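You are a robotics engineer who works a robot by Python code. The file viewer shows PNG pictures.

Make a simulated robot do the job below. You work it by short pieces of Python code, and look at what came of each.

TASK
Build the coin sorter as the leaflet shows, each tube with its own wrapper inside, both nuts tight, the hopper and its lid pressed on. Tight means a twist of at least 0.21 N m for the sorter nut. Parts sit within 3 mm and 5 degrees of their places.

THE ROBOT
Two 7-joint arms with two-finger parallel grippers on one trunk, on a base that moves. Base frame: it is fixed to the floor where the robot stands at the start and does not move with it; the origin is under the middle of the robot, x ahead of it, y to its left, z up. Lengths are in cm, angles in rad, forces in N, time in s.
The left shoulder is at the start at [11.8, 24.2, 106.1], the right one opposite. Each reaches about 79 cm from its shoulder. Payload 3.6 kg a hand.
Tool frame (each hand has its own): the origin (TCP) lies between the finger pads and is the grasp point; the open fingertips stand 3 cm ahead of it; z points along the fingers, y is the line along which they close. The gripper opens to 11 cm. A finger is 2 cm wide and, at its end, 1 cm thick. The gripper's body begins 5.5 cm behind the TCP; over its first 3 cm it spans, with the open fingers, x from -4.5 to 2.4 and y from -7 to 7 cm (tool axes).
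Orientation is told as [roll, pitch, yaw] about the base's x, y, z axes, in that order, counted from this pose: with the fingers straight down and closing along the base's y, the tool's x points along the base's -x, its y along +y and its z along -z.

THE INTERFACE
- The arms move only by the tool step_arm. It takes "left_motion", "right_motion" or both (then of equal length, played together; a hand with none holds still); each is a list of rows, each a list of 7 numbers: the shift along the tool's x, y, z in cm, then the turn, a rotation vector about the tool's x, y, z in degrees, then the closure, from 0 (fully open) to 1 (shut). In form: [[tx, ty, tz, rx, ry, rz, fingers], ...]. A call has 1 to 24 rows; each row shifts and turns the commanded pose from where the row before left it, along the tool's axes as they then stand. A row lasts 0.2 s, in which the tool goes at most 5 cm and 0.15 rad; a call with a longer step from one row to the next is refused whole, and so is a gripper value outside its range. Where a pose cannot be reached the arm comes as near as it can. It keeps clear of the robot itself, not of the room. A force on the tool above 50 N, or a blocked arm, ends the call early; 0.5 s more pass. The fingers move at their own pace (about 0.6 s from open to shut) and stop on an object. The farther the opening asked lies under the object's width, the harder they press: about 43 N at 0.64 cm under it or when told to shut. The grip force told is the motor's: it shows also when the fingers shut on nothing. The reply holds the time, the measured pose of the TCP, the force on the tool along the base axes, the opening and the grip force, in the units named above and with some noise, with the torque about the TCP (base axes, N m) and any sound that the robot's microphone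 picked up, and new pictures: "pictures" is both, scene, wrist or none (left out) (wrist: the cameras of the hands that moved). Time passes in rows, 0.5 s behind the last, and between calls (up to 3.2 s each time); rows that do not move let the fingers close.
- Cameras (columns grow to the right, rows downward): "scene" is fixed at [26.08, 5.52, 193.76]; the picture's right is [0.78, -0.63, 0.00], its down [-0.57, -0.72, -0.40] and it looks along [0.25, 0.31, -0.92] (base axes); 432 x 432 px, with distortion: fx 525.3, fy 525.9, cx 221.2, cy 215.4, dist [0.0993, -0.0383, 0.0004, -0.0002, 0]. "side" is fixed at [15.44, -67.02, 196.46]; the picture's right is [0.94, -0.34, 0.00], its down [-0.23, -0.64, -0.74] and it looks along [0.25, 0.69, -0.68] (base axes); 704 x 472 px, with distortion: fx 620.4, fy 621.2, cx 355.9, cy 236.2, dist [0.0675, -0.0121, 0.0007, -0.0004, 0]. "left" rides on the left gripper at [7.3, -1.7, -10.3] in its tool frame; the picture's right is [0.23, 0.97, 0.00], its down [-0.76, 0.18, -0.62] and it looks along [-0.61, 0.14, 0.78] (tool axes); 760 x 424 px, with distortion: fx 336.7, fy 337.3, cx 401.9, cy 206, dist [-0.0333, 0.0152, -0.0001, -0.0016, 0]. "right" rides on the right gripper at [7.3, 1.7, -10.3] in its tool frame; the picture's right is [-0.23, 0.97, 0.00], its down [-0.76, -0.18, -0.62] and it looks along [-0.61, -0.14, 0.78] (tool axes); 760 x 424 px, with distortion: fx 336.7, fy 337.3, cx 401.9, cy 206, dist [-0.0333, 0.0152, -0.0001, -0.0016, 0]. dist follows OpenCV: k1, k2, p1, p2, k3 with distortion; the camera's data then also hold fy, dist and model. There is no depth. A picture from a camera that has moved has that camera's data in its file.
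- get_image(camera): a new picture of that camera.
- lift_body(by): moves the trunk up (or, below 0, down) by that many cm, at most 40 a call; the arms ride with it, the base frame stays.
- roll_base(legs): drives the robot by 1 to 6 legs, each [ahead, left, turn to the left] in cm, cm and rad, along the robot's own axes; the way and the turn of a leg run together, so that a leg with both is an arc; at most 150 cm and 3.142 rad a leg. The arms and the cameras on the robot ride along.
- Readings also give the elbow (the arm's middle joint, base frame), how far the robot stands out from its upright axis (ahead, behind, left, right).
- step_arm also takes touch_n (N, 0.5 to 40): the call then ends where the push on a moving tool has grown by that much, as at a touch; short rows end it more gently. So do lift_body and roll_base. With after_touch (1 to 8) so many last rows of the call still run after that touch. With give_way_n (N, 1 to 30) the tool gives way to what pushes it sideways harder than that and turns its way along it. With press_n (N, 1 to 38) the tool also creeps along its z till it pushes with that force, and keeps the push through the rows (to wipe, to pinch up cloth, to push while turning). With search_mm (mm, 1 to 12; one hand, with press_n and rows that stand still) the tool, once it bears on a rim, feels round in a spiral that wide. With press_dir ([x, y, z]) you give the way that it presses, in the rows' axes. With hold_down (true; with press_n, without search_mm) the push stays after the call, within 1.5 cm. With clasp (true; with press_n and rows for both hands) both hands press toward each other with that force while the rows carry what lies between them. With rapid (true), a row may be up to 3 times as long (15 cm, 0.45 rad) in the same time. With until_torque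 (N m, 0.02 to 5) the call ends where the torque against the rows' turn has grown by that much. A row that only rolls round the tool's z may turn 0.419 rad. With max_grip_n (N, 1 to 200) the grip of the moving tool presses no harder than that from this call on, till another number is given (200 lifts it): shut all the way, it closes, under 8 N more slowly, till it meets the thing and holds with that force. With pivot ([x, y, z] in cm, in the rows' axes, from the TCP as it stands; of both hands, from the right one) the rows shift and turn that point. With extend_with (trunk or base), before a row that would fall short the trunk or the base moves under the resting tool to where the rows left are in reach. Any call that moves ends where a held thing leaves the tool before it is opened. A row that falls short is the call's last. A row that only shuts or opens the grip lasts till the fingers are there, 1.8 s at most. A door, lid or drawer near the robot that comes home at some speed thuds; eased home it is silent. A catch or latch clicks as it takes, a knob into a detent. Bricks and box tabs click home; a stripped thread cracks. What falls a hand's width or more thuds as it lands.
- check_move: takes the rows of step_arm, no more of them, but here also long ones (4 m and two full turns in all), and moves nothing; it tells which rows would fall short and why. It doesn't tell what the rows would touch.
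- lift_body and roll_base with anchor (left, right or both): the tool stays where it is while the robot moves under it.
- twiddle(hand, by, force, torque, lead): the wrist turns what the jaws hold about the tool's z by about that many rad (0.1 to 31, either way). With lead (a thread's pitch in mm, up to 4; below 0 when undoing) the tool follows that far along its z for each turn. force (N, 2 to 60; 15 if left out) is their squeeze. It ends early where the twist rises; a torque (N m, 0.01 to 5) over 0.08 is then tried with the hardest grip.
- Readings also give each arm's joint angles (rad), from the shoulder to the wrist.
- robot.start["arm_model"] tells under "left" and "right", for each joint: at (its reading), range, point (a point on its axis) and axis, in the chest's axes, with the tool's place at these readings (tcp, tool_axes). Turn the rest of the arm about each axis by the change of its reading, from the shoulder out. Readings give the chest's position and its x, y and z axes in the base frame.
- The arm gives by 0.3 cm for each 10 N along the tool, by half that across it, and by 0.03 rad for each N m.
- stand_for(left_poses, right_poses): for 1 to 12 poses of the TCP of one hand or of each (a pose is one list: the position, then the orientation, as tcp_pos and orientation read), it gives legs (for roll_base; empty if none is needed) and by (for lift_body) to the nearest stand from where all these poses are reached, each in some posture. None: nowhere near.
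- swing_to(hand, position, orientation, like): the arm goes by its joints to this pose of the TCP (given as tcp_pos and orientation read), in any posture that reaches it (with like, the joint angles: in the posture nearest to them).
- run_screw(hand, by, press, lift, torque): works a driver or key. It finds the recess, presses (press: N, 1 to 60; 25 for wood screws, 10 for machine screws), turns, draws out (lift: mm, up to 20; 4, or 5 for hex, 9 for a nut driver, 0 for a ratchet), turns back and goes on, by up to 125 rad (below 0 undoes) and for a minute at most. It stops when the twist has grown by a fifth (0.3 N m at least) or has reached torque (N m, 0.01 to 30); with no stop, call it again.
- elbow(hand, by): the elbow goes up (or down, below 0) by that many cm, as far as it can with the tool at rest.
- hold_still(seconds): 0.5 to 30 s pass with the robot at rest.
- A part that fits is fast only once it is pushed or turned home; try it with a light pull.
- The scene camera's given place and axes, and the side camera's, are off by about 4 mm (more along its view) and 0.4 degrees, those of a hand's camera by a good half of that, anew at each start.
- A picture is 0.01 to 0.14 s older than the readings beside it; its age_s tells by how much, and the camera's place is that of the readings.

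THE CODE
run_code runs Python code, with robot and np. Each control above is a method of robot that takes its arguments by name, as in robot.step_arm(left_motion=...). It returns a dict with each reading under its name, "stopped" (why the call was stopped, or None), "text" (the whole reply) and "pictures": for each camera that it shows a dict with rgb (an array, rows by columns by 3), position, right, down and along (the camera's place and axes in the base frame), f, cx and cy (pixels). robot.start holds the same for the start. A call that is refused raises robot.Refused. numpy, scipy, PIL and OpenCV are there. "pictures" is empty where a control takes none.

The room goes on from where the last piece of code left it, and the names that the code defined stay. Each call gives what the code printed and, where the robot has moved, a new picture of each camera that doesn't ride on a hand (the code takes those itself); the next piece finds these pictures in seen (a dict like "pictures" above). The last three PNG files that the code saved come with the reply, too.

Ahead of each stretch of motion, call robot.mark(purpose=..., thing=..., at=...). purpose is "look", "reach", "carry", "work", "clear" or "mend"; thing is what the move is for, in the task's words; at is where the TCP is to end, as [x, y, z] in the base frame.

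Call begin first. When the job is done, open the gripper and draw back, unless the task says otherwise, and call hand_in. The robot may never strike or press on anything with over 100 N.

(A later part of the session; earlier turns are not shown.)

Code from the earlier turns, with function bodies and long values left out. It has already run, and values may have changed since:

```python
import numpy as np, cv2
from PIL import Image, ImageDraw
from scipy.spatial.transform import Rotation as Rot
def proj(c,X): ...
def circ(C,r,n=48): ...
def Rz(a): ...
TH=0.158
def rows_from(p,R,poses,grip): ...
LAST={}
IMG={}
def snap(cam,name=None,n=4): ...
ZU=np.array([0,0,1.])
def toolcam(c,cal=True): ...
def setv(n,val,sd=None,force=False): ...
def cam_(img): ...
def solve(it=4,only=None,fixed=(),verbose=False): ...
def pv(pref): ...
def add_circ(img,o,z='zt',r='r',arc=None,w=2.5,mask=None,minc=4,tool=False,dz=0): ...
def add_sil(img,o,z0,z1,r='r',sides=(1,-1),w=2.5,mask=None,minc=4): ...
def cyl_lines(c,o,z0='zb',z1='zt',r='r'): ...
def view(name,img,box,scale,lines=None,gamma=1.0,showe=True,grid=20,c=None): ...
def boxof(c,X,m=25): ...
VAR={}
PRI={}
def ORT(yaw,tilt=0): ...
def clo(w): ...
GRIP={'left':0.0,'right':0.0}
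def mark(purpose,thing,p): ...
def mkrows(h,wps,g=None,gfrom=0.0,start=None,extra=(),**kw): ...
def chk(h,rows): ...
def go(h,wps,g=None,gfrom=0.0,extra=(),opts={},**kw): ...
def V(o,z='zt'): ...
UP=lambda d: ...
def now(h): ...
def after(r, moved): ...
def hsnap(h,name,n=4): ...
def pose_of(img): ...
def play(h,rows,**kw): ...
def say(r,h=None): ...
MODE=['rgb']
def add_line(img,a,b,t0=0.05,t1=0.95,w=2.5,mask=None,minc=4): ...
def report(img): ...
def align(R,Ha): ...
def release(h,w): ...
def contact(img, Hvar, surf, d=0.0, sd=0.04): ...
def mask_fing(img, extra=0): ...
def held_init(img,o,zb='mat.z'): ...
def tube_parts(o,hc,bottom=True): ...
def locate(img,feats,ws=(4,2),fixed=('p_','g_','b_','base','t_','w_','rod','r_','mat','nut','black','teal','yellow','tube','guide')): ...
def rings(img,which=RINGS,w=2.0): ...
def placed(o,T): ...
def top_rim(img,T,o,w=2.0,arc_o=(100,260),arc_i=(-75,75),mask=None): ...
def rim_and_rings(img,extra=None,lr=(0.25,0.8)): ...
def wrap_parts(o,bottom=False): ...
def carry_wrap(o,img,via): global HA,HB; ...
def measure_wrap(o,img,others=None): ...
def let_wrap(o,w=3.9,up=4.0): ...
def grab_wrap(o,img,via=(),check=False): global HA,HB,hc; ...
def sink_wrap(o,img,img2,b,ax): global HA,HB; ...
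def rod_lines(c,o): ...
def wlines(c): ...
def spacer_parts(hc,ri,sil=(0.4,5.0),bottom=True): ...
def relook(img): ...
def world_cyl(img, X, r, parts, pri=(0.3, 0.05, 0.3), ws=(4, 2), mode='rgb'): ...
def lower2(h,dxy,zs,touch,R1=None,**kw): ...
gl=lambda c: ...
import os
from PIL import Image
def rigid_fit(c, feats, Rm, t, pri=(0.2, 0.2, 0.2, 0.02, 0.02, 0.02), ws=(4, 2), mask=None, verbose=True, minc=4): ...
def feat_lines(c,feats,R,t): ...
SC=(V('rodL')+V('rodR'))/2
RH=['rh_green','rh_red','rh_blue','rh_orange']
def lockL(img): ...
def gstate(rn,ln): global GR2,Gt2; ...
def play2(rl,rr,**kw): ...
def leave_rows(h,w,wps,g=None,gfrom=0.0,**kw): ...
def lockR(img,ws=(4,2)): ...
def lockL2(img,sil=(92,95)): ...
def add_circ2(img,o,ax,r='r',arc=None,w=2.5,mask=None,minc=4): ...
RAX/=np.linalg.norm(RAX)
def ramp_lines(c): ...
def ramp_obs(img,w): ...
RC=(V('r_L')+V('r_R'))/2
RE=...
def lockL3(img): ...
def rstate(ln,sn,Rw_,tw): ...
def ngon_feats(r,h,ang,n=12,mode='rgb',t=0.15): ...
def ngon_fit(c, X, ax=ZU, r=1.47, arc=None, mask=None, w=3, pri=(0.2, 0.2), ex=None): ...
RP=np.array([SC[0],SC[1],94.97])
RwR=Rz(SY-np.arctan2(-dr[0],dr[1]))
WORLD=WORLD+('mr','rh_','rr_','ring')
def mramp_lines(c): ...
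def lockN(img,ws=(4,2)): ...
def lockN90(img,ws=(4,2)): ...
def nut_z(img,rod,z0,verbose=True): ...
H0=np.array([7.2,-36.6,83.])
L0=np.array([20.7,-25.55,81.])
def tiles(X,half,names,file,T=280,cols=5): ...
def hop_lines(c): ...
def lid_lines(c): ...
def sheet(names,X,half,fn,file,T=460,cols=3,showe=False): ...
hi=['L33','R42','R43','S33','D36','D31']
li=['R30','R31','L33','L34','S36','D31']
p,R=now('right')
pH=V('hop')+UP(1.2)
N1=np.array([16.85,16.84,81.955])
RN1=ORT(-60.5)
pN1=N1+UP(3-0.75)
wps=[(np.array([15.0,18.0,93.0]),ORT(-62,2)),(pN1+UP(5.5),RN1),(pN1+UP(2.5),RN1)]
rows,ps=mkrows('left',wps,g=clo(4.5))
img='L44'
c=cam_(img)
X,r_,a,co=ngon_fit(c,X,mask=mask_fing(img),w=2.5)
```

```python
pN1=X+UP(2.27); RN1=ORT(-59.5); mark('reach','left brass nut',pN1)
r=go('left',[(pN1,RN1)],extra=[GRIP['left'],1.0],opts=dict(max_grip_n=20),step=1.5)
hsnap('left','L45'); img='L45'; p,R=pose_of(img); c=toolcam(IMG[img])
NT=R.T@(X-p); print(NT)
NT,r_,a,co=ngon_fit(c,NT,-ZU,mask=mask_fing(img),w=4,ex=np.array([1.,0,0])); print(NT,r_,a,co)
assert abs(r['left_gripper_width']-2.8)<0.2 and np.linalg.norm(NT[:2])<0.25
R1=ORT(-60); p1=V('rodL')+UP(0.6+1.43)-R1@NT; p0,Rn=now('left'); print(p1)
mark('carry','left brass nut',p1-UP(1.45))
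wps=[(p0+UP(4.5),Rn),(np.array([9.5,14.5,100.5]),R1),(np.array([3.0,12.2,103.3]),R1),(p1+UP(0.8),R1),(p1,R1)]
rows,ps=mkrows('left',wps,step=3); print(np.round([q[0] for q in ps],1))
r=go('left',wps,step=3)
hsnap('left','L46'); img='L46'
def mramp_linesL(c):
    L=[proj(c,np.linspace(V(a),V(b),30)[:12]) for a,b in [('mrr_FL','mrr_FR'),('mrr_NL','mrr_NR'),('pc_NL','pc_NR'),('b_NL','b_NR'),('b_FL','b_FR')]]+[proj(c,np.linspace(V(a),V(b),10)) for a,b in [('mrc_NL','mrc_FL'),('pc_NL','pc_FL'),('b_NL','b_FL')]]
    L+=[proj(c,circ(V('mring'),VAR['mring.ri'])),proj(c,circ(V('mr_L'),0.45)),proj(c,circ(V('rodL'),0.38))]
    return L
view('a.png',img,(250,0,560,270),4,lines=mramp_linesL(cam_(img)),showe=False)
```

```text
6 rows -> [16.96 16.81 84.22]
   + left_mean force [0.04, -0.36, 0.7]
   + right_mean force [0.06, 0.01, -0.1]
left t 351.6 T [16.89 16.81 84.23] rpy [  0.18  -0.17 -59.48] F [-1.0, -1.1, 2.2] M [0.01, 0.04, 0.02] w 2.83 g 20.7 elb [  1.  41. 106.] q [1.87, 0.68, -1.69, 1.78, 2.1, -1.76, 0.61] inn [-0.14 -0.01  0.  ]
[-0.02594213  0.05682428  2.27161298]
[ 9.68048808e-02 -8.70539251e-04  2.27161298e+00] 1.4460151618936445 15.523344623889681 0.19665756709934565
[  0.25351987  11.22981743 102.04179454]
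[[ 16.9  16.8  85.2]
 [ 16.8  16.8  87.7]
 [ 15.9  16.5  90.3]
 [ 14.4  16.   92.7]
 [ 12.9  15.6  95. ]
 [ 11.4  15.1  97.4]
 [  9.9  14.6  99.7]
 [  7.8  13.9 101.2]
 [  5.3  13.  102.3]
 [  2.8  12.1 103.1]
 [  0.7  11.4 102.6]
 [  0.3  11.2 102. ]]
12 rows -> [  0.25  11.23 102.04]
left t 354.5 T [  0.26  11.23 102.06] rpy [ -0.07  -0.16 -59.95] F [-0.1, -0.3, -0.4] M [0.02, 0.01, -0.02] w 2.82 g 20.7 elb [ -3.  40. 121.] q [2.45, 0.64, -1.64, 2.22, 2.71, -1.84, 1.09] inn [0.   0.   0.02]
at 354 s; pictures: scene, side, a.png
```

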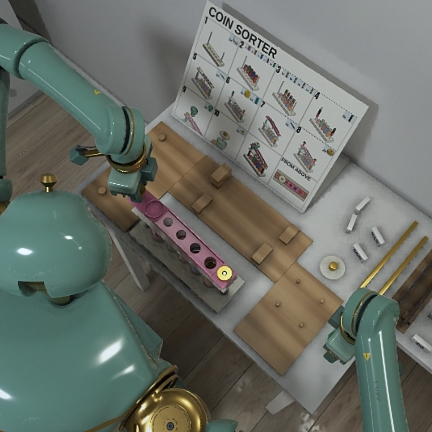

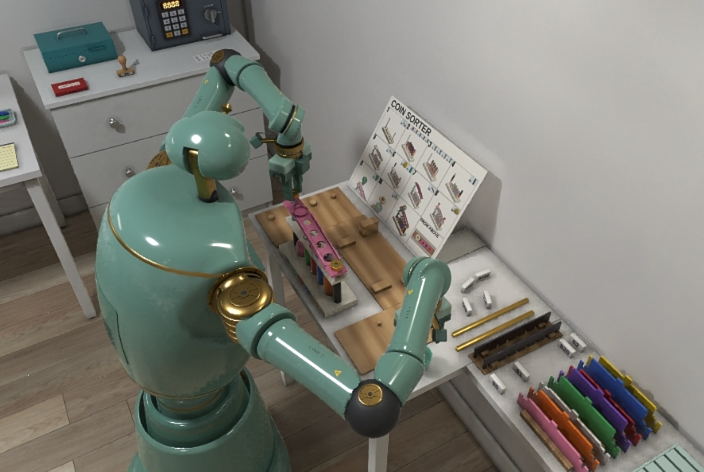

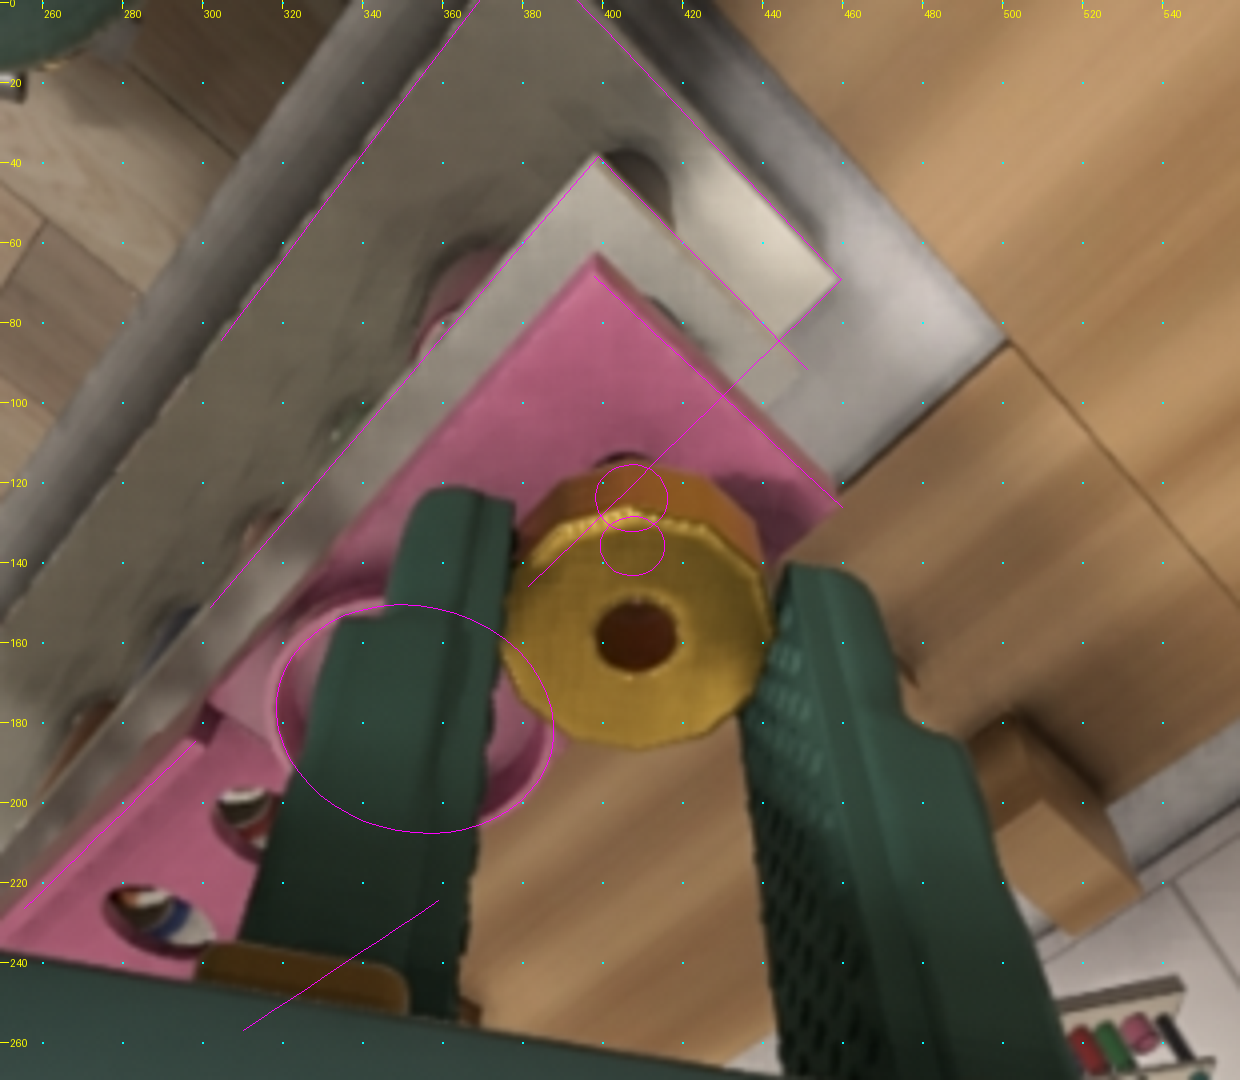

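```python
def lockNL(img,ws=(3,2)):
    mk=mask_fing(img)
    for w in ws:
        add_line(img,'b_NL','b_NR',0.02,0.5,w=w,mask=mk); add_line(img,'b_FL','b_NL',0.03,0.9,w=min(w,2),mask=mk); add_line(img,'b_FL','b_FR',0.005,0.05,w=w,mask=mk)
        add_line(img,'pc_NL','pc_NR',0.01,0.5,w=min(w,2),mask=mk); add_line(img,'pc_NL','pc_FL',0.03,0.9,w=min(w,2),mask=mk)
        solve(3,only=lambda k:k[0]==img,fixed=WORLD)
    report(img); return pose_of(img)
img='L46'; p,R=lockNL(img); pv(img); mk=mask_fing(img)
c=toolcam(IMG[img]); NT2,r_,a,co=ngon_fit(c,NT,-ZU,mask=mk,w=3,ex=np.array([1.,0,0])); print(NT2,r_,a,co)
print(p+R@(NT+[0,0,1.43]),now('left')[0]+now('left')[1]@(NT+[0,0,1.43]),V('rodL'),np.degrees(R[:2,2]))
c=cam_(img); view('a.png',img,(340,10,480,150),8,lines=mramp_linesL(c))
# ramp's left end before and after tightening the right nut, from the parked left camera
for n in ['L41','L42','L43']:
    if n=='L42': lockL3(n)
    Ra,ta=rigid_fit(cam_(n),[RE[0],RE[2][:-1]+('chr',),RE[3][:-1]+('chr',)],RwR,RP,pri=(0.2,0.03,0.2,0.001,0.001,0.001),ws=(3,2),verbose=False); print(n,(Ra@(V('r_L')-RC)+ta).round(3))
```

```text
L46 {'l:b_NL:b_NR': (43, 0.33, 0.35), 'l:b_FL:b_NL': (26, -0.56, 1.06), 'l:b_FL:b_FR': (4, -0.2, 0.22), 'l:pc_NL:pc_NR': (50, -0.04, 0.42), 'l:pc_NL:pc_FL': (21, -0.26, 0.27)}
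L46 n0=0.023(0.021) n1=0.036(0.026) n2=0.088(0.040) n3=0.001(0.001) n4=0.002(0.001) n5=-0.000(0.001)
[ 0.09361494 -0.03568328  2.27161298] 1.4228904179758308 13.250115309990607 0.5085160032767339
[ 0.29754844 11.28658161 98.30608843] [ 0.20770902 11.30582056 98.35682645] [ 0.20436352 11.31321764 97.74018156] [ 0.05446972 -0.09134968]
L41 [ 0.231 11.311 96.512]
L42 {'c:nut1:zt:ri': (16, 0.31, 0.39), 'c:nut1:zt:r': (19, -0.29, 0.34), 'l:b_FL:b_FR': (24, 0.05, 0.11), 'l:b_NL:b_FL': (27, -0.17, 0.5), 'l:pc_NL:pc_FL': (15, 0.23, 0.26)}
L42 n0=0.082(0.032) n1=-0.061(0.026) n2=0.028(0.034) n3=-0.000(0.001) n4=0.001(0.001) n5=0.001(0.001)
L42 [ 0.242 11.32  96.504]
L43 [ 0.191 11.336 96.416]
at 354 s; pictures: a.png
```

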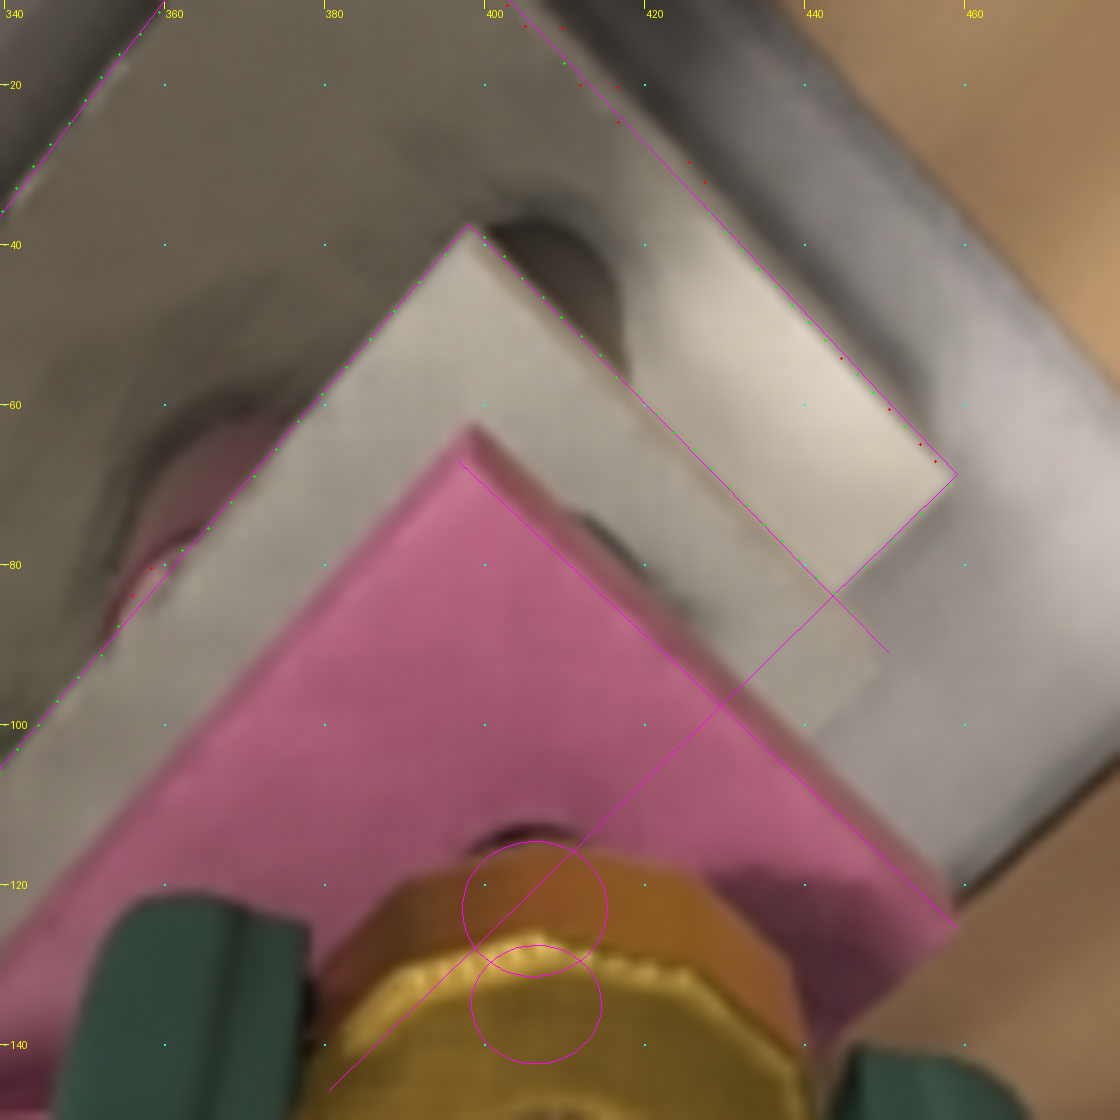

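```python
mark('carry','left brass nut',p1-UP(1.45))
r=lower2('left',(-0.015,0.015),[0.2,0.4,0.55,0.7,0.85,1.0,1.15,1.3,1.45,1.6,1.75],3.0)
hsnap('left','L47'); img='L47'; mk=mask_fing(img)
c=toolcam(IMG[img]); NT2,r_,a,co=ngon_fit(c,NT,-ZU,mask=mk,w=3,ex=np.array([1.,0,0])); print(NT2,r_,a,co)
p,R=now('left'); print(p+R@(NT+[0,0,1.43])); print([l for l in r['text'].split('\n') if 'allow' in l])
view('a.png',img,(300,40,500,220),5,showe=False)
```

```text
+ stopped in row 10 (left hand) the force on the tool changed by as much as was asked; the commanded pose now lies on the row's line, as far along as the tool got
   STOPPED stopped in row 10 (left hand): the force on the tool changed by as much as was asked; the commanded pose now lies on the row's line, as far along as the tool got
left t 356.9 T [  0.29  11.1  100.78] rpy [ -0.12  -0.13 -59.95] F [-1.5, -0.6, -2.4] M [-0.05, 0.05, 0.03] w 2.78 g 20.2 elb [ -2.  40. 120.] q [2.42, 0.64, -1.65, 2.25, 2.66, -1.81, 1.09] inn [0.   0.   0.02]
went [ 0.04 -0.14 -1.28]
[ 0.12661065 -0.0352181   2.27161298] 1.4066687899927826 14.079086183818418 0.4404888798499728
[ 0.23909892 11.16963322 97.07368811]
["left joints allow a turn about the tool's z of: [4.538, -2.443]"]
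at 357 s; pictures: scene, side, a.png
```

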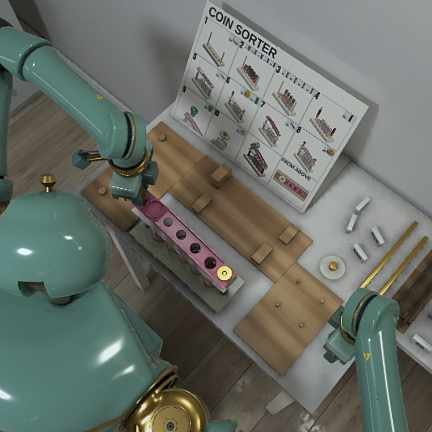

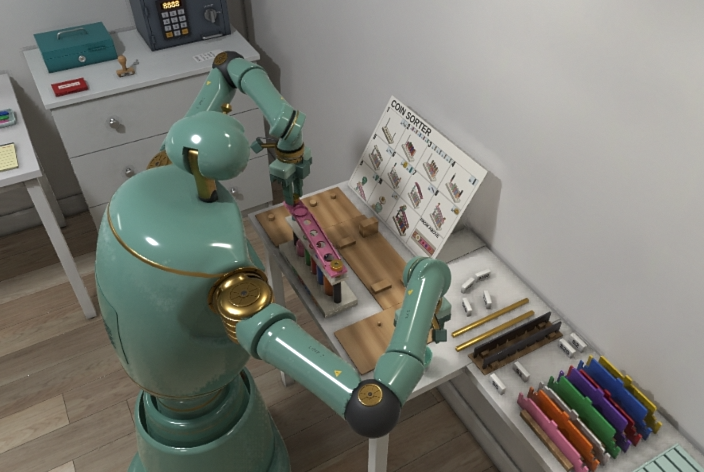

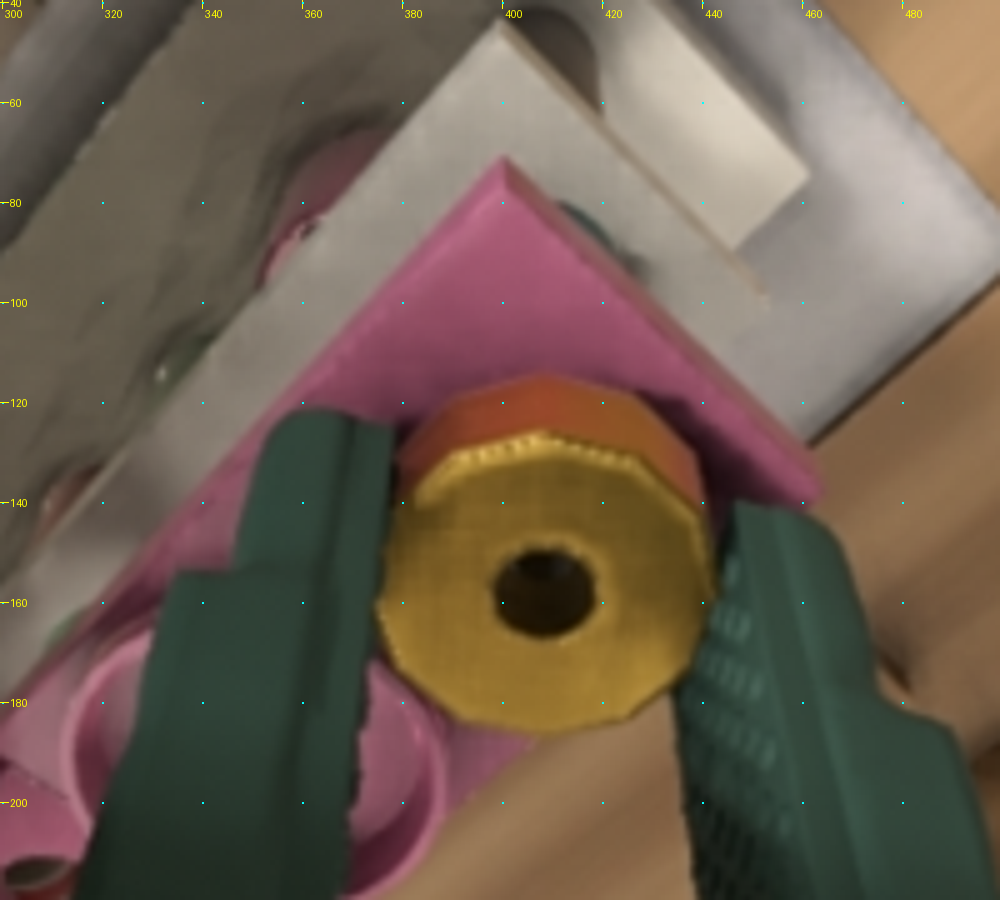

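```python
p,R=now('left'); mark('work','left brass nut',p-UP(0.15))
F=np.array(LAST['left_wrist_force']); FT=Rz(-TH)@F; sh=R.T@np.array([FT[0],FT[1],0])*0.012; print(sh)
rows=[[float(sh[0]),float(sh[1]),0.05,0,0,5,1.0],[0,0,0,0,0,13,1.0]]+[[0,0,0,0,0,19,1.0]]*8+[[0,0,0,0,0,10,1.0],[0,0,0,0,0,0,1.0],[0,0,0,0,0,0,1.0]]
assert chk('left',rows)
r=play('left',rows,press_n=2,until_torque=0.15,pivot=[0.11,-0.01,0])
hsnap('left','L48'); img='L48'; mk=mask_fing(img)
c=toolcam(IMG[img]); NT2,r_,a,co=ngon_fit(c,NT,-ZU,mask=mk,w=3,ex=np.array([1.,0,0])); print(NT2,r_,a,co)
nut_z(img,'rodL',98.35); print([l for l in r['text'].split('\n') if 'allow' in l])
view('a.png',img,(280,0,540,250),4.5,lines=mramp_linesL(cam_(img)),showe=False)
```

```text
[ 5.76682584e-03 -1.85089991e-02  2.59227300e-05]
   + left_mean force [-0.35, 3.38, 0.68]
   + right_mean force [-0.54, -0.29, 0.19]
left t 359.6 T [  0.18  11.41 100.73] rpy [ -0.18  -0.31 119.95] F [0.1, 4.0, 1.5] M [0.08, 0.02, 0.0] w 2.75 g 17.6 elb [  3.  38. 109.] q [1.93, 0.57, -1.13, 2.26, 2.88, -2.44, -1.48] inn [0.   0.   0.02]
[0.09729292 0.01401585 2.27161298] 1.4502712824264417 8.243278500344795 0.3661237475430528
L48 nut top 98.464 side [0.013 0.013] r 1.452 corner 8.2 cost 0.15
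["left joints allow a turn about the tool's z of: [1.396, -5.585]"]
at 360 s; pictures: scene, side, a.png
```

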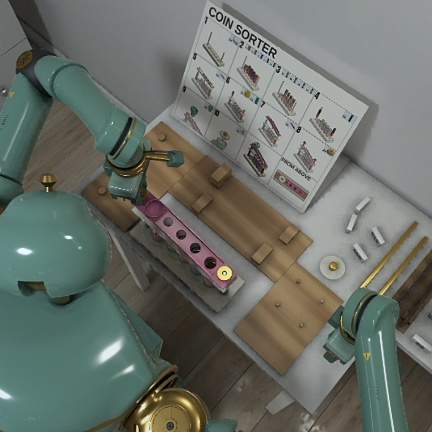

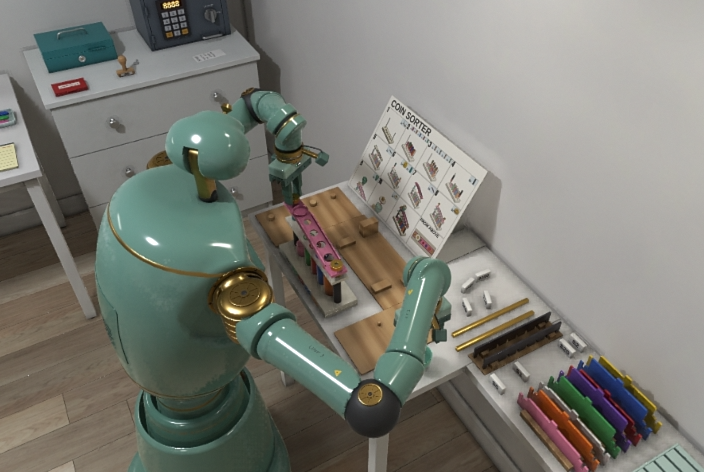

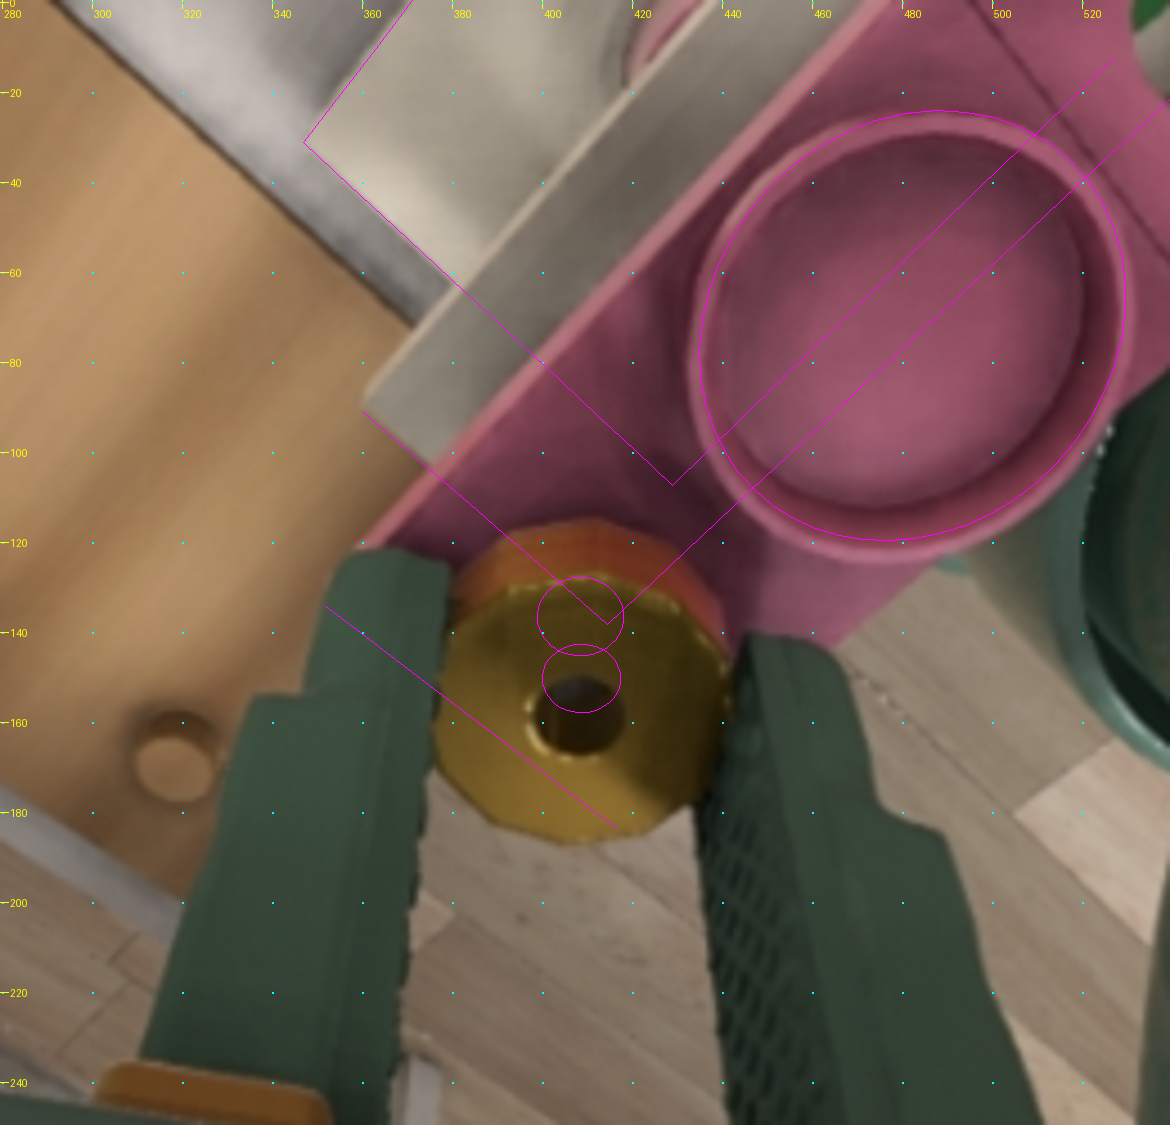

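```python
p,R=now('left'); pt=p+[0.03,-0.05,0.02]; mark('work','left brass nut',pt-UP(0.4))
Rt_=ORT(-96.8); fr=[0.05,0.19,0.35,0.51,0.67,0.83,0.95,1.0]
rv=Rot.from_matrix(Rt_@R.T).as_rotvec(); print(np.degrees(rv))
ps=[(p+(pt-p)*min(1,f*3),Rot.from_rotvec(rv*f).as_matrix()@R) for f in fr]
rows=release('left',3.75)+rows_from(p,R,ps,clo(3.75)); assert chk('left',rows)
r=play('left',rows); print([l for l in r['text'].split('\n') if 'allow' in l])
hsnap('left','L49'); img='L49'; z,a=nut_z(img,'rodL',98.4); c=cam_(img)
view('a.png',img,(280,0,540,250),4.5,lines=mramp_linesL(c)+feat_lines(c,ngon_feats(1.5,0,np.radians(a)),np.eye(3),V('rodL',z)),showe=False)
```

```text
[ -0.15356468  -0.44905158 143.24771943]
left t 362.1 T [  0.21  11.32 100.64] rpy [ -0.18  -0.41 -96.47] F [-0.5, -0.1, 0.8] M [0.01, 0.0, 0.03] w 3.72 g 0.1 elb [ -4.  40. 123.] q [2.56, 0.64, -1.79, 2.26, 2.66, -1.68, 0.33] inn [ 0.   -0.04 -0.13]
["left joints allow a turn about the tool's z of: [3.84, -2.967]"]
L49 nut top 98.53 side [0.021 0.003] r 1.404 corner 8.1 cost 0.31
at 362 s; pictures: scene, side, a.png
```

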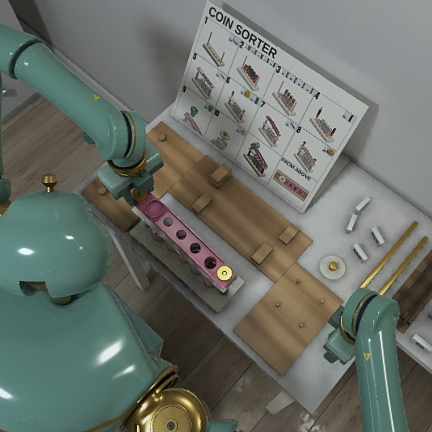

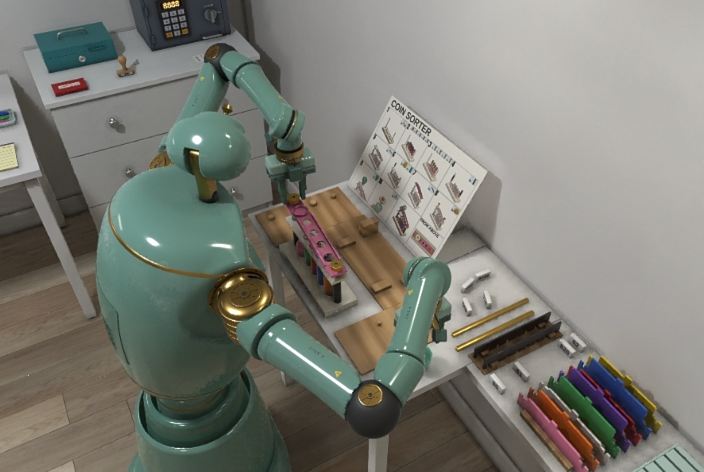

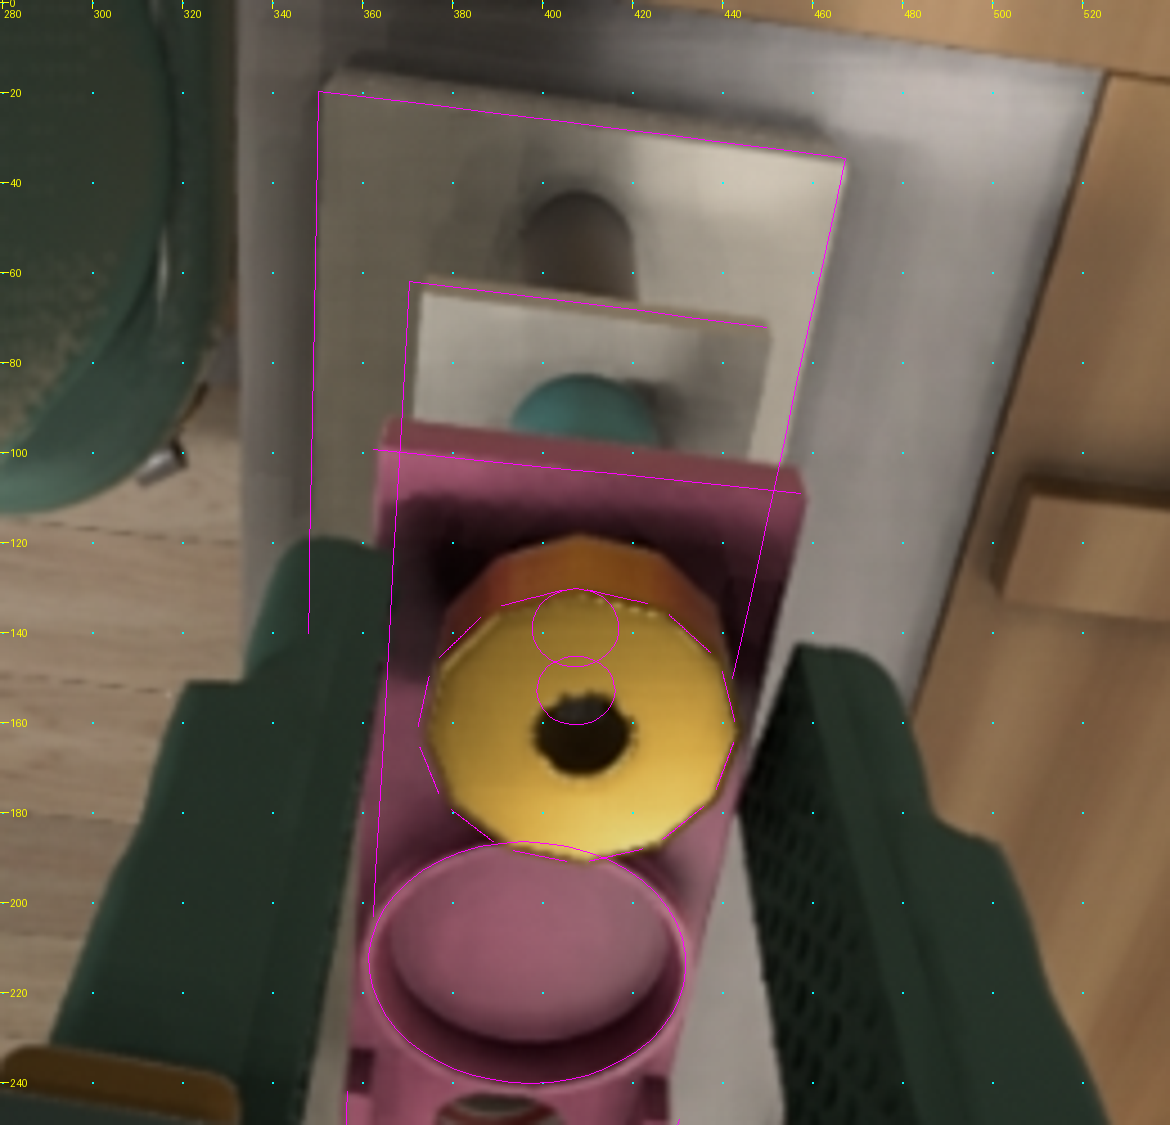

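```python
r=robot.twiddle(hand='left',by=31.0,force=15,torque=0.35,lead=0.9); after(r,{'left':None}); say(r,'left')
GRIP['left']=clo(r['left_gripper_width']); print(r['text'][-300:])
hsnap('left','L50'); img='L50'; z,a=nut_z(img,'rodL',97.9); c=cam_(img)
view('a.png',img,(280,0,540,250),4.5,lines=mramp_linesL(c)+feat_lines(c,ngon_feats(1.5,0,np.radians(a)),np.eye(3),V('rodL',z)),showe=False)
```

```text
+ strokes 7
   + right_mean force [0.09, -0.13, 0.11]
   + left_mean force [0.33, 0.05, -0.46]
   + fingers rolled 19.199
left t 422.4 T [  0.38  11.74 100.64] rpy [-0.07 -0.54 62.49] F [0.0, -1.7, -0.9] M [-0.02, 0.04, 0.03] w 4.42 g 0.2 elb [  2.  39. 110.] q [1.96, 0.59, -1.16, 2.26, 2.86, -2.4, -2.54] inn [ 0.   -0.04 -0.13]
5.73, 106.79]
trunk travel left (down, up): [-17.8, 58.5]
robot x, y, heading: [6.87, 34.26, 0.157]
stands out: [49.9, 31.0, 46.4, 60.6]
chest position: [17.04, 35.91, 106.67]
chest axes: [[0.9497, 0.1471, -0.2764], [-0.153, 0.9882, 0.0001], [0.2732, 0.0422, 0.961]]
fingers rolled: 19.199
strokes: 7
L50 nut top 98.084 side [ 0.037 -0.008] r 1.447 corner 24.9 cost 0.42
at 422 s; pictures: scene, side, a.png
```

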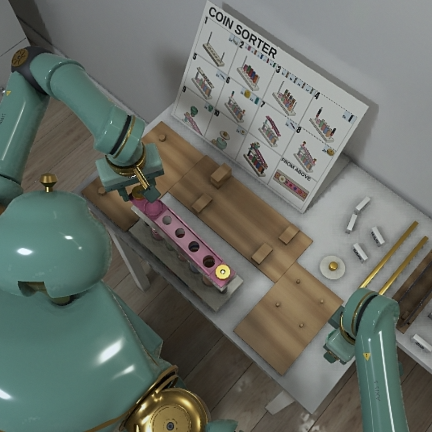

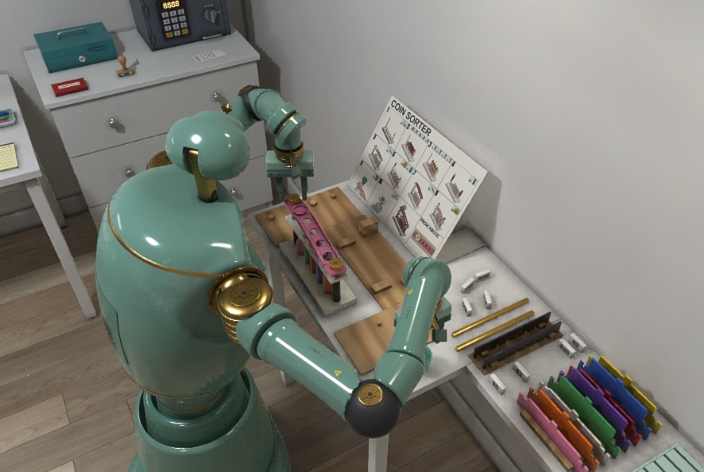

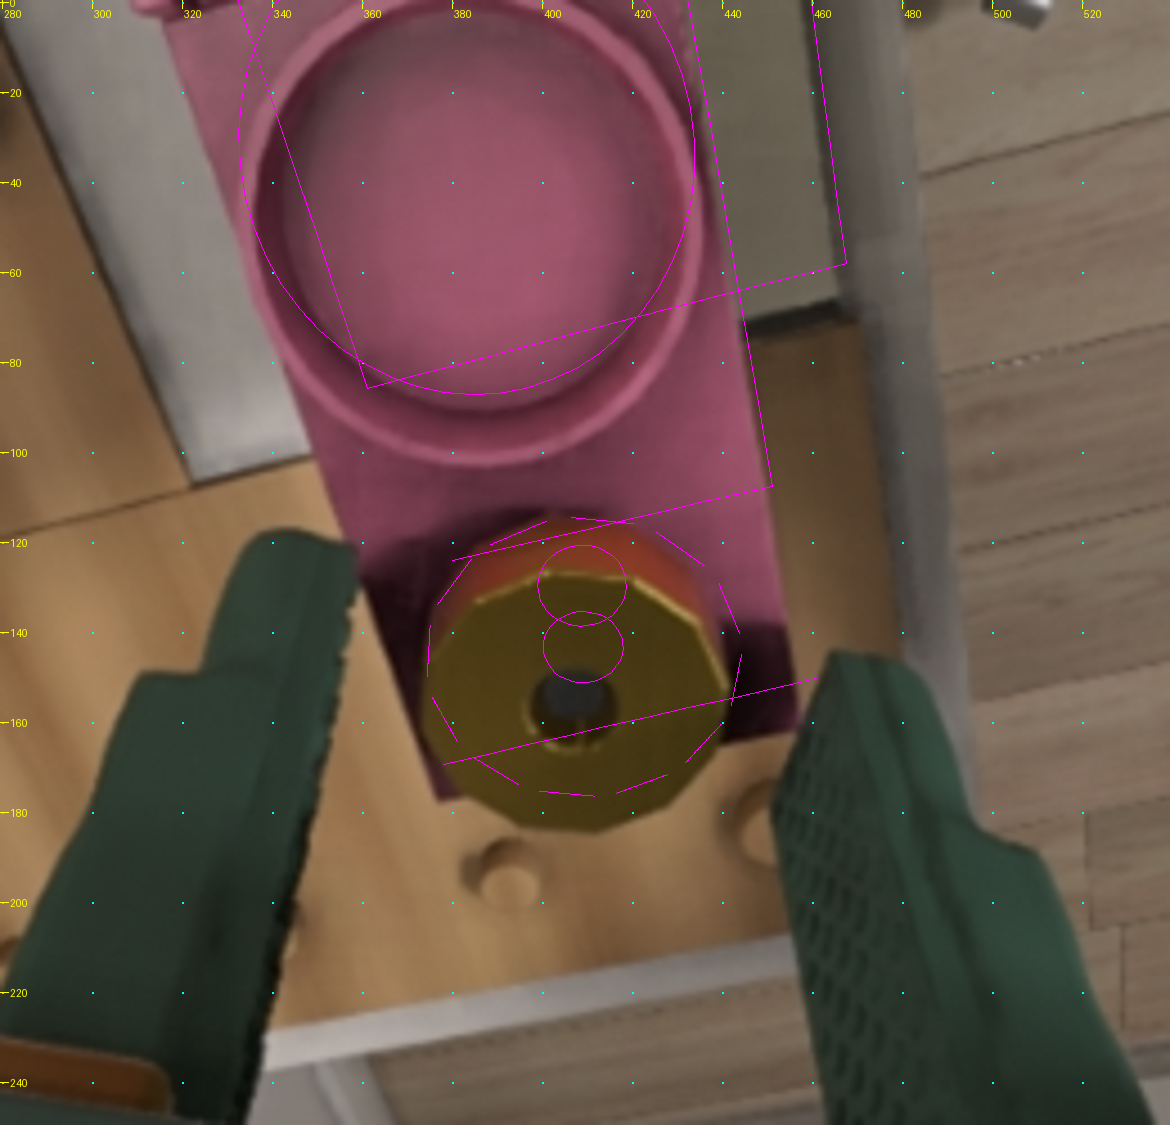

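```python
snap('scene','S37',12); hsnap('left','L51')
SO=np.array([SC[0],SC[1],82.26])
def F_(a,b,t0,t1,mode='rgb'): A,B_=V(a)-SO,V(b)-SO; return ('l',A+t0*(B_-A),A+t1*(B_-A),mode)
SFs=[F_('b_NL','b_NR',0.3,0.98),F_('b_NR','b_FR',0.03,0.97),F_('b_FR','b_FL',0.01,0.12),F_('mrr_FL','mrr_FR',0.1,0.9,'chr'),F_('mrr_NL','mrr_NR',0.1,0.9,'chr')]+[('c',V('m'+n)-SO,VAR['m'+n+'.r'],RAX,None,'chr') for n in RH[1:]]
for n in ['S35','S36','S37']:
    try: R_,t_=rigid_fit(cam_(n),SFs,np.eye(3),SO+([0,0.5,0] if n=='S37' else 0),pri=(0.5,0.5,0.001,1e-4,1e-4,0.05),ws=(3,2,1.5)); print(n,(t_-SO).round(3))
    except Exception as e: print(n,e)
c=cam_('S37'); view('a.png','S37',boxof(c,np.array([V('b_NR'),V('b_FR'),V('rodL')]),15),9,lines=feat_lines(c,SFs,R_,t_),showe=False)
# ring shape from L48 and L49
for img in ['L48','L49']:
    mk=mask_fing(img)
    for w in (3,1.5):
        add_line(img,'b_FL','b_NL',0.02,0.25 if img=='L48' else 0.95,w=w,mask=mk); add_line(img,'b_FL','b_FR',0.01,0.12,w=w,mask=mk)
        solve(3,only=lambda k:k[0]==img,fixed=WORLD)
setv('mring.ro',1.98,force=True); VAR['mring.ri']=1.80; VAR['mring.v']+=0.05; VAR['mring.zt']=97.05
for k in('u','v','zt','ri'): PRI['mring.'+k]=(VAR['mring.'+k],0.15)
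setv('mring.zb',96.42)
for w in (2.5,1.5):
    add_circ('L48','mring',r='ri',w=w,minc=3); add_circ('L48','mring',r='ro',w=w,minc=3); add_circ('L49','mring',r='ri',w=w,arc=(70,290),minc=3)
    add_circ('L48','mring',z='zb',r='ri',w=w,arc=(120,240),minc=3); add_circ('L49','mring',z='zb',r='ri',w=w,arc=(120,240),minc=3)
    solve(3,only=lambda k:k[0] in('L48','L49'),fixed=tuple(x for x in WORLD if x!='mr')+('mr_','mrc_','mrr_','mrh_'))
pv('mring'); report('L48'); report('L49')
view('b.png','L48',(420,10,545,135),9,lines=[proj(cam_('L48'),circ(V('mring'),VAR['mring.'+k])) for k in('ri','ro')])
```

```text
rigid d [-0.081 -0.085 -0.   ] deg [ 0.   -0.    0.16] sd [0.015 0.017 0.001] [0.01 0.01 0.13] res [('l', 27, -0.26, 0.21), ('l', 12, -0.34, 0.65), ('l', 4, 0.11, 0.79), ('l', 20, -0.37, 0.16), ('l', 20, 0.65, 0.29), ('c', 16, -0.28, 0.15), ('c', 16, -0.5, 0.14), ('c', 19, -0.23, 0.27)]
S35 [-0.081 -0.085 -0.   ]
rigid d [-0.137 -0.068  0.   ] deg [-0.   -0.   -1.21] sd [0.016 0.021 0.001] [0.01 0.01 0.15] res [('l', 27, -0.41, 0.42), ('l', 12, 0.77, 0.72), ('l', 4, -0.37, 0.83), ('l', 17, -0.21, 0.84), ('l', 20, 0.43, 0.69), ('c', 16, -0.23, 0.44), ('c', 16, -0.39, 0.72), ('c', 8, 0.32, 0.98)]
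S36 [-0.137 -0.068  0.   ]
rigid d [-0.011 -0.083  0.   ] deg [-0.   -0.   -0.34] sd [0.015 0.017 0.001] [0.01 0.01 0.13] res [('l', 27, -0.35, 0.24), ('l', 12, 0.67, 0.54), ('l', 4, 0.29, 0.59), ('l', 20, -0.24, 0.16), ('l', 20, 0.66, 0.28), ('c', 16, -0.21, 0.29), ('c', 16, -0.47, 0.26), ('c', 19, -0.34, 0.38)]
S37 [-0.011  0.417  0.   ]
mring u=0.143(0.016) v=7.178(0.018) zt=97.132(0.035) r=2.100(9.000) ri=1.826(0.007) ro=1.933(0.009) zb=96.313(0.035)
L48 {'l:b_FL:b_NL': (9, -0.04, 0.12), 'l:b_FL:b_FR': (9, 0.07, 0.37), 'c:mring:zt:ri': (66, 0.24, 1.05), 'c:mring:zt:ro': (85, 0.09, 0.77), 'c:mring:zb:ri': (31, 0.27, 0.63)}
L49 {'l:b_FL:b_NL': (26, 0.01, 0.51), 'l:b_FL:b_FR': (13, -0.07, 0.1), 'c:mring:zt:ri': (55, 0.06, 0.27), 'c:mring:zb:ri': (31, -0.13, 0.46)}
at 422 s; pictures: a.png, b.png
```

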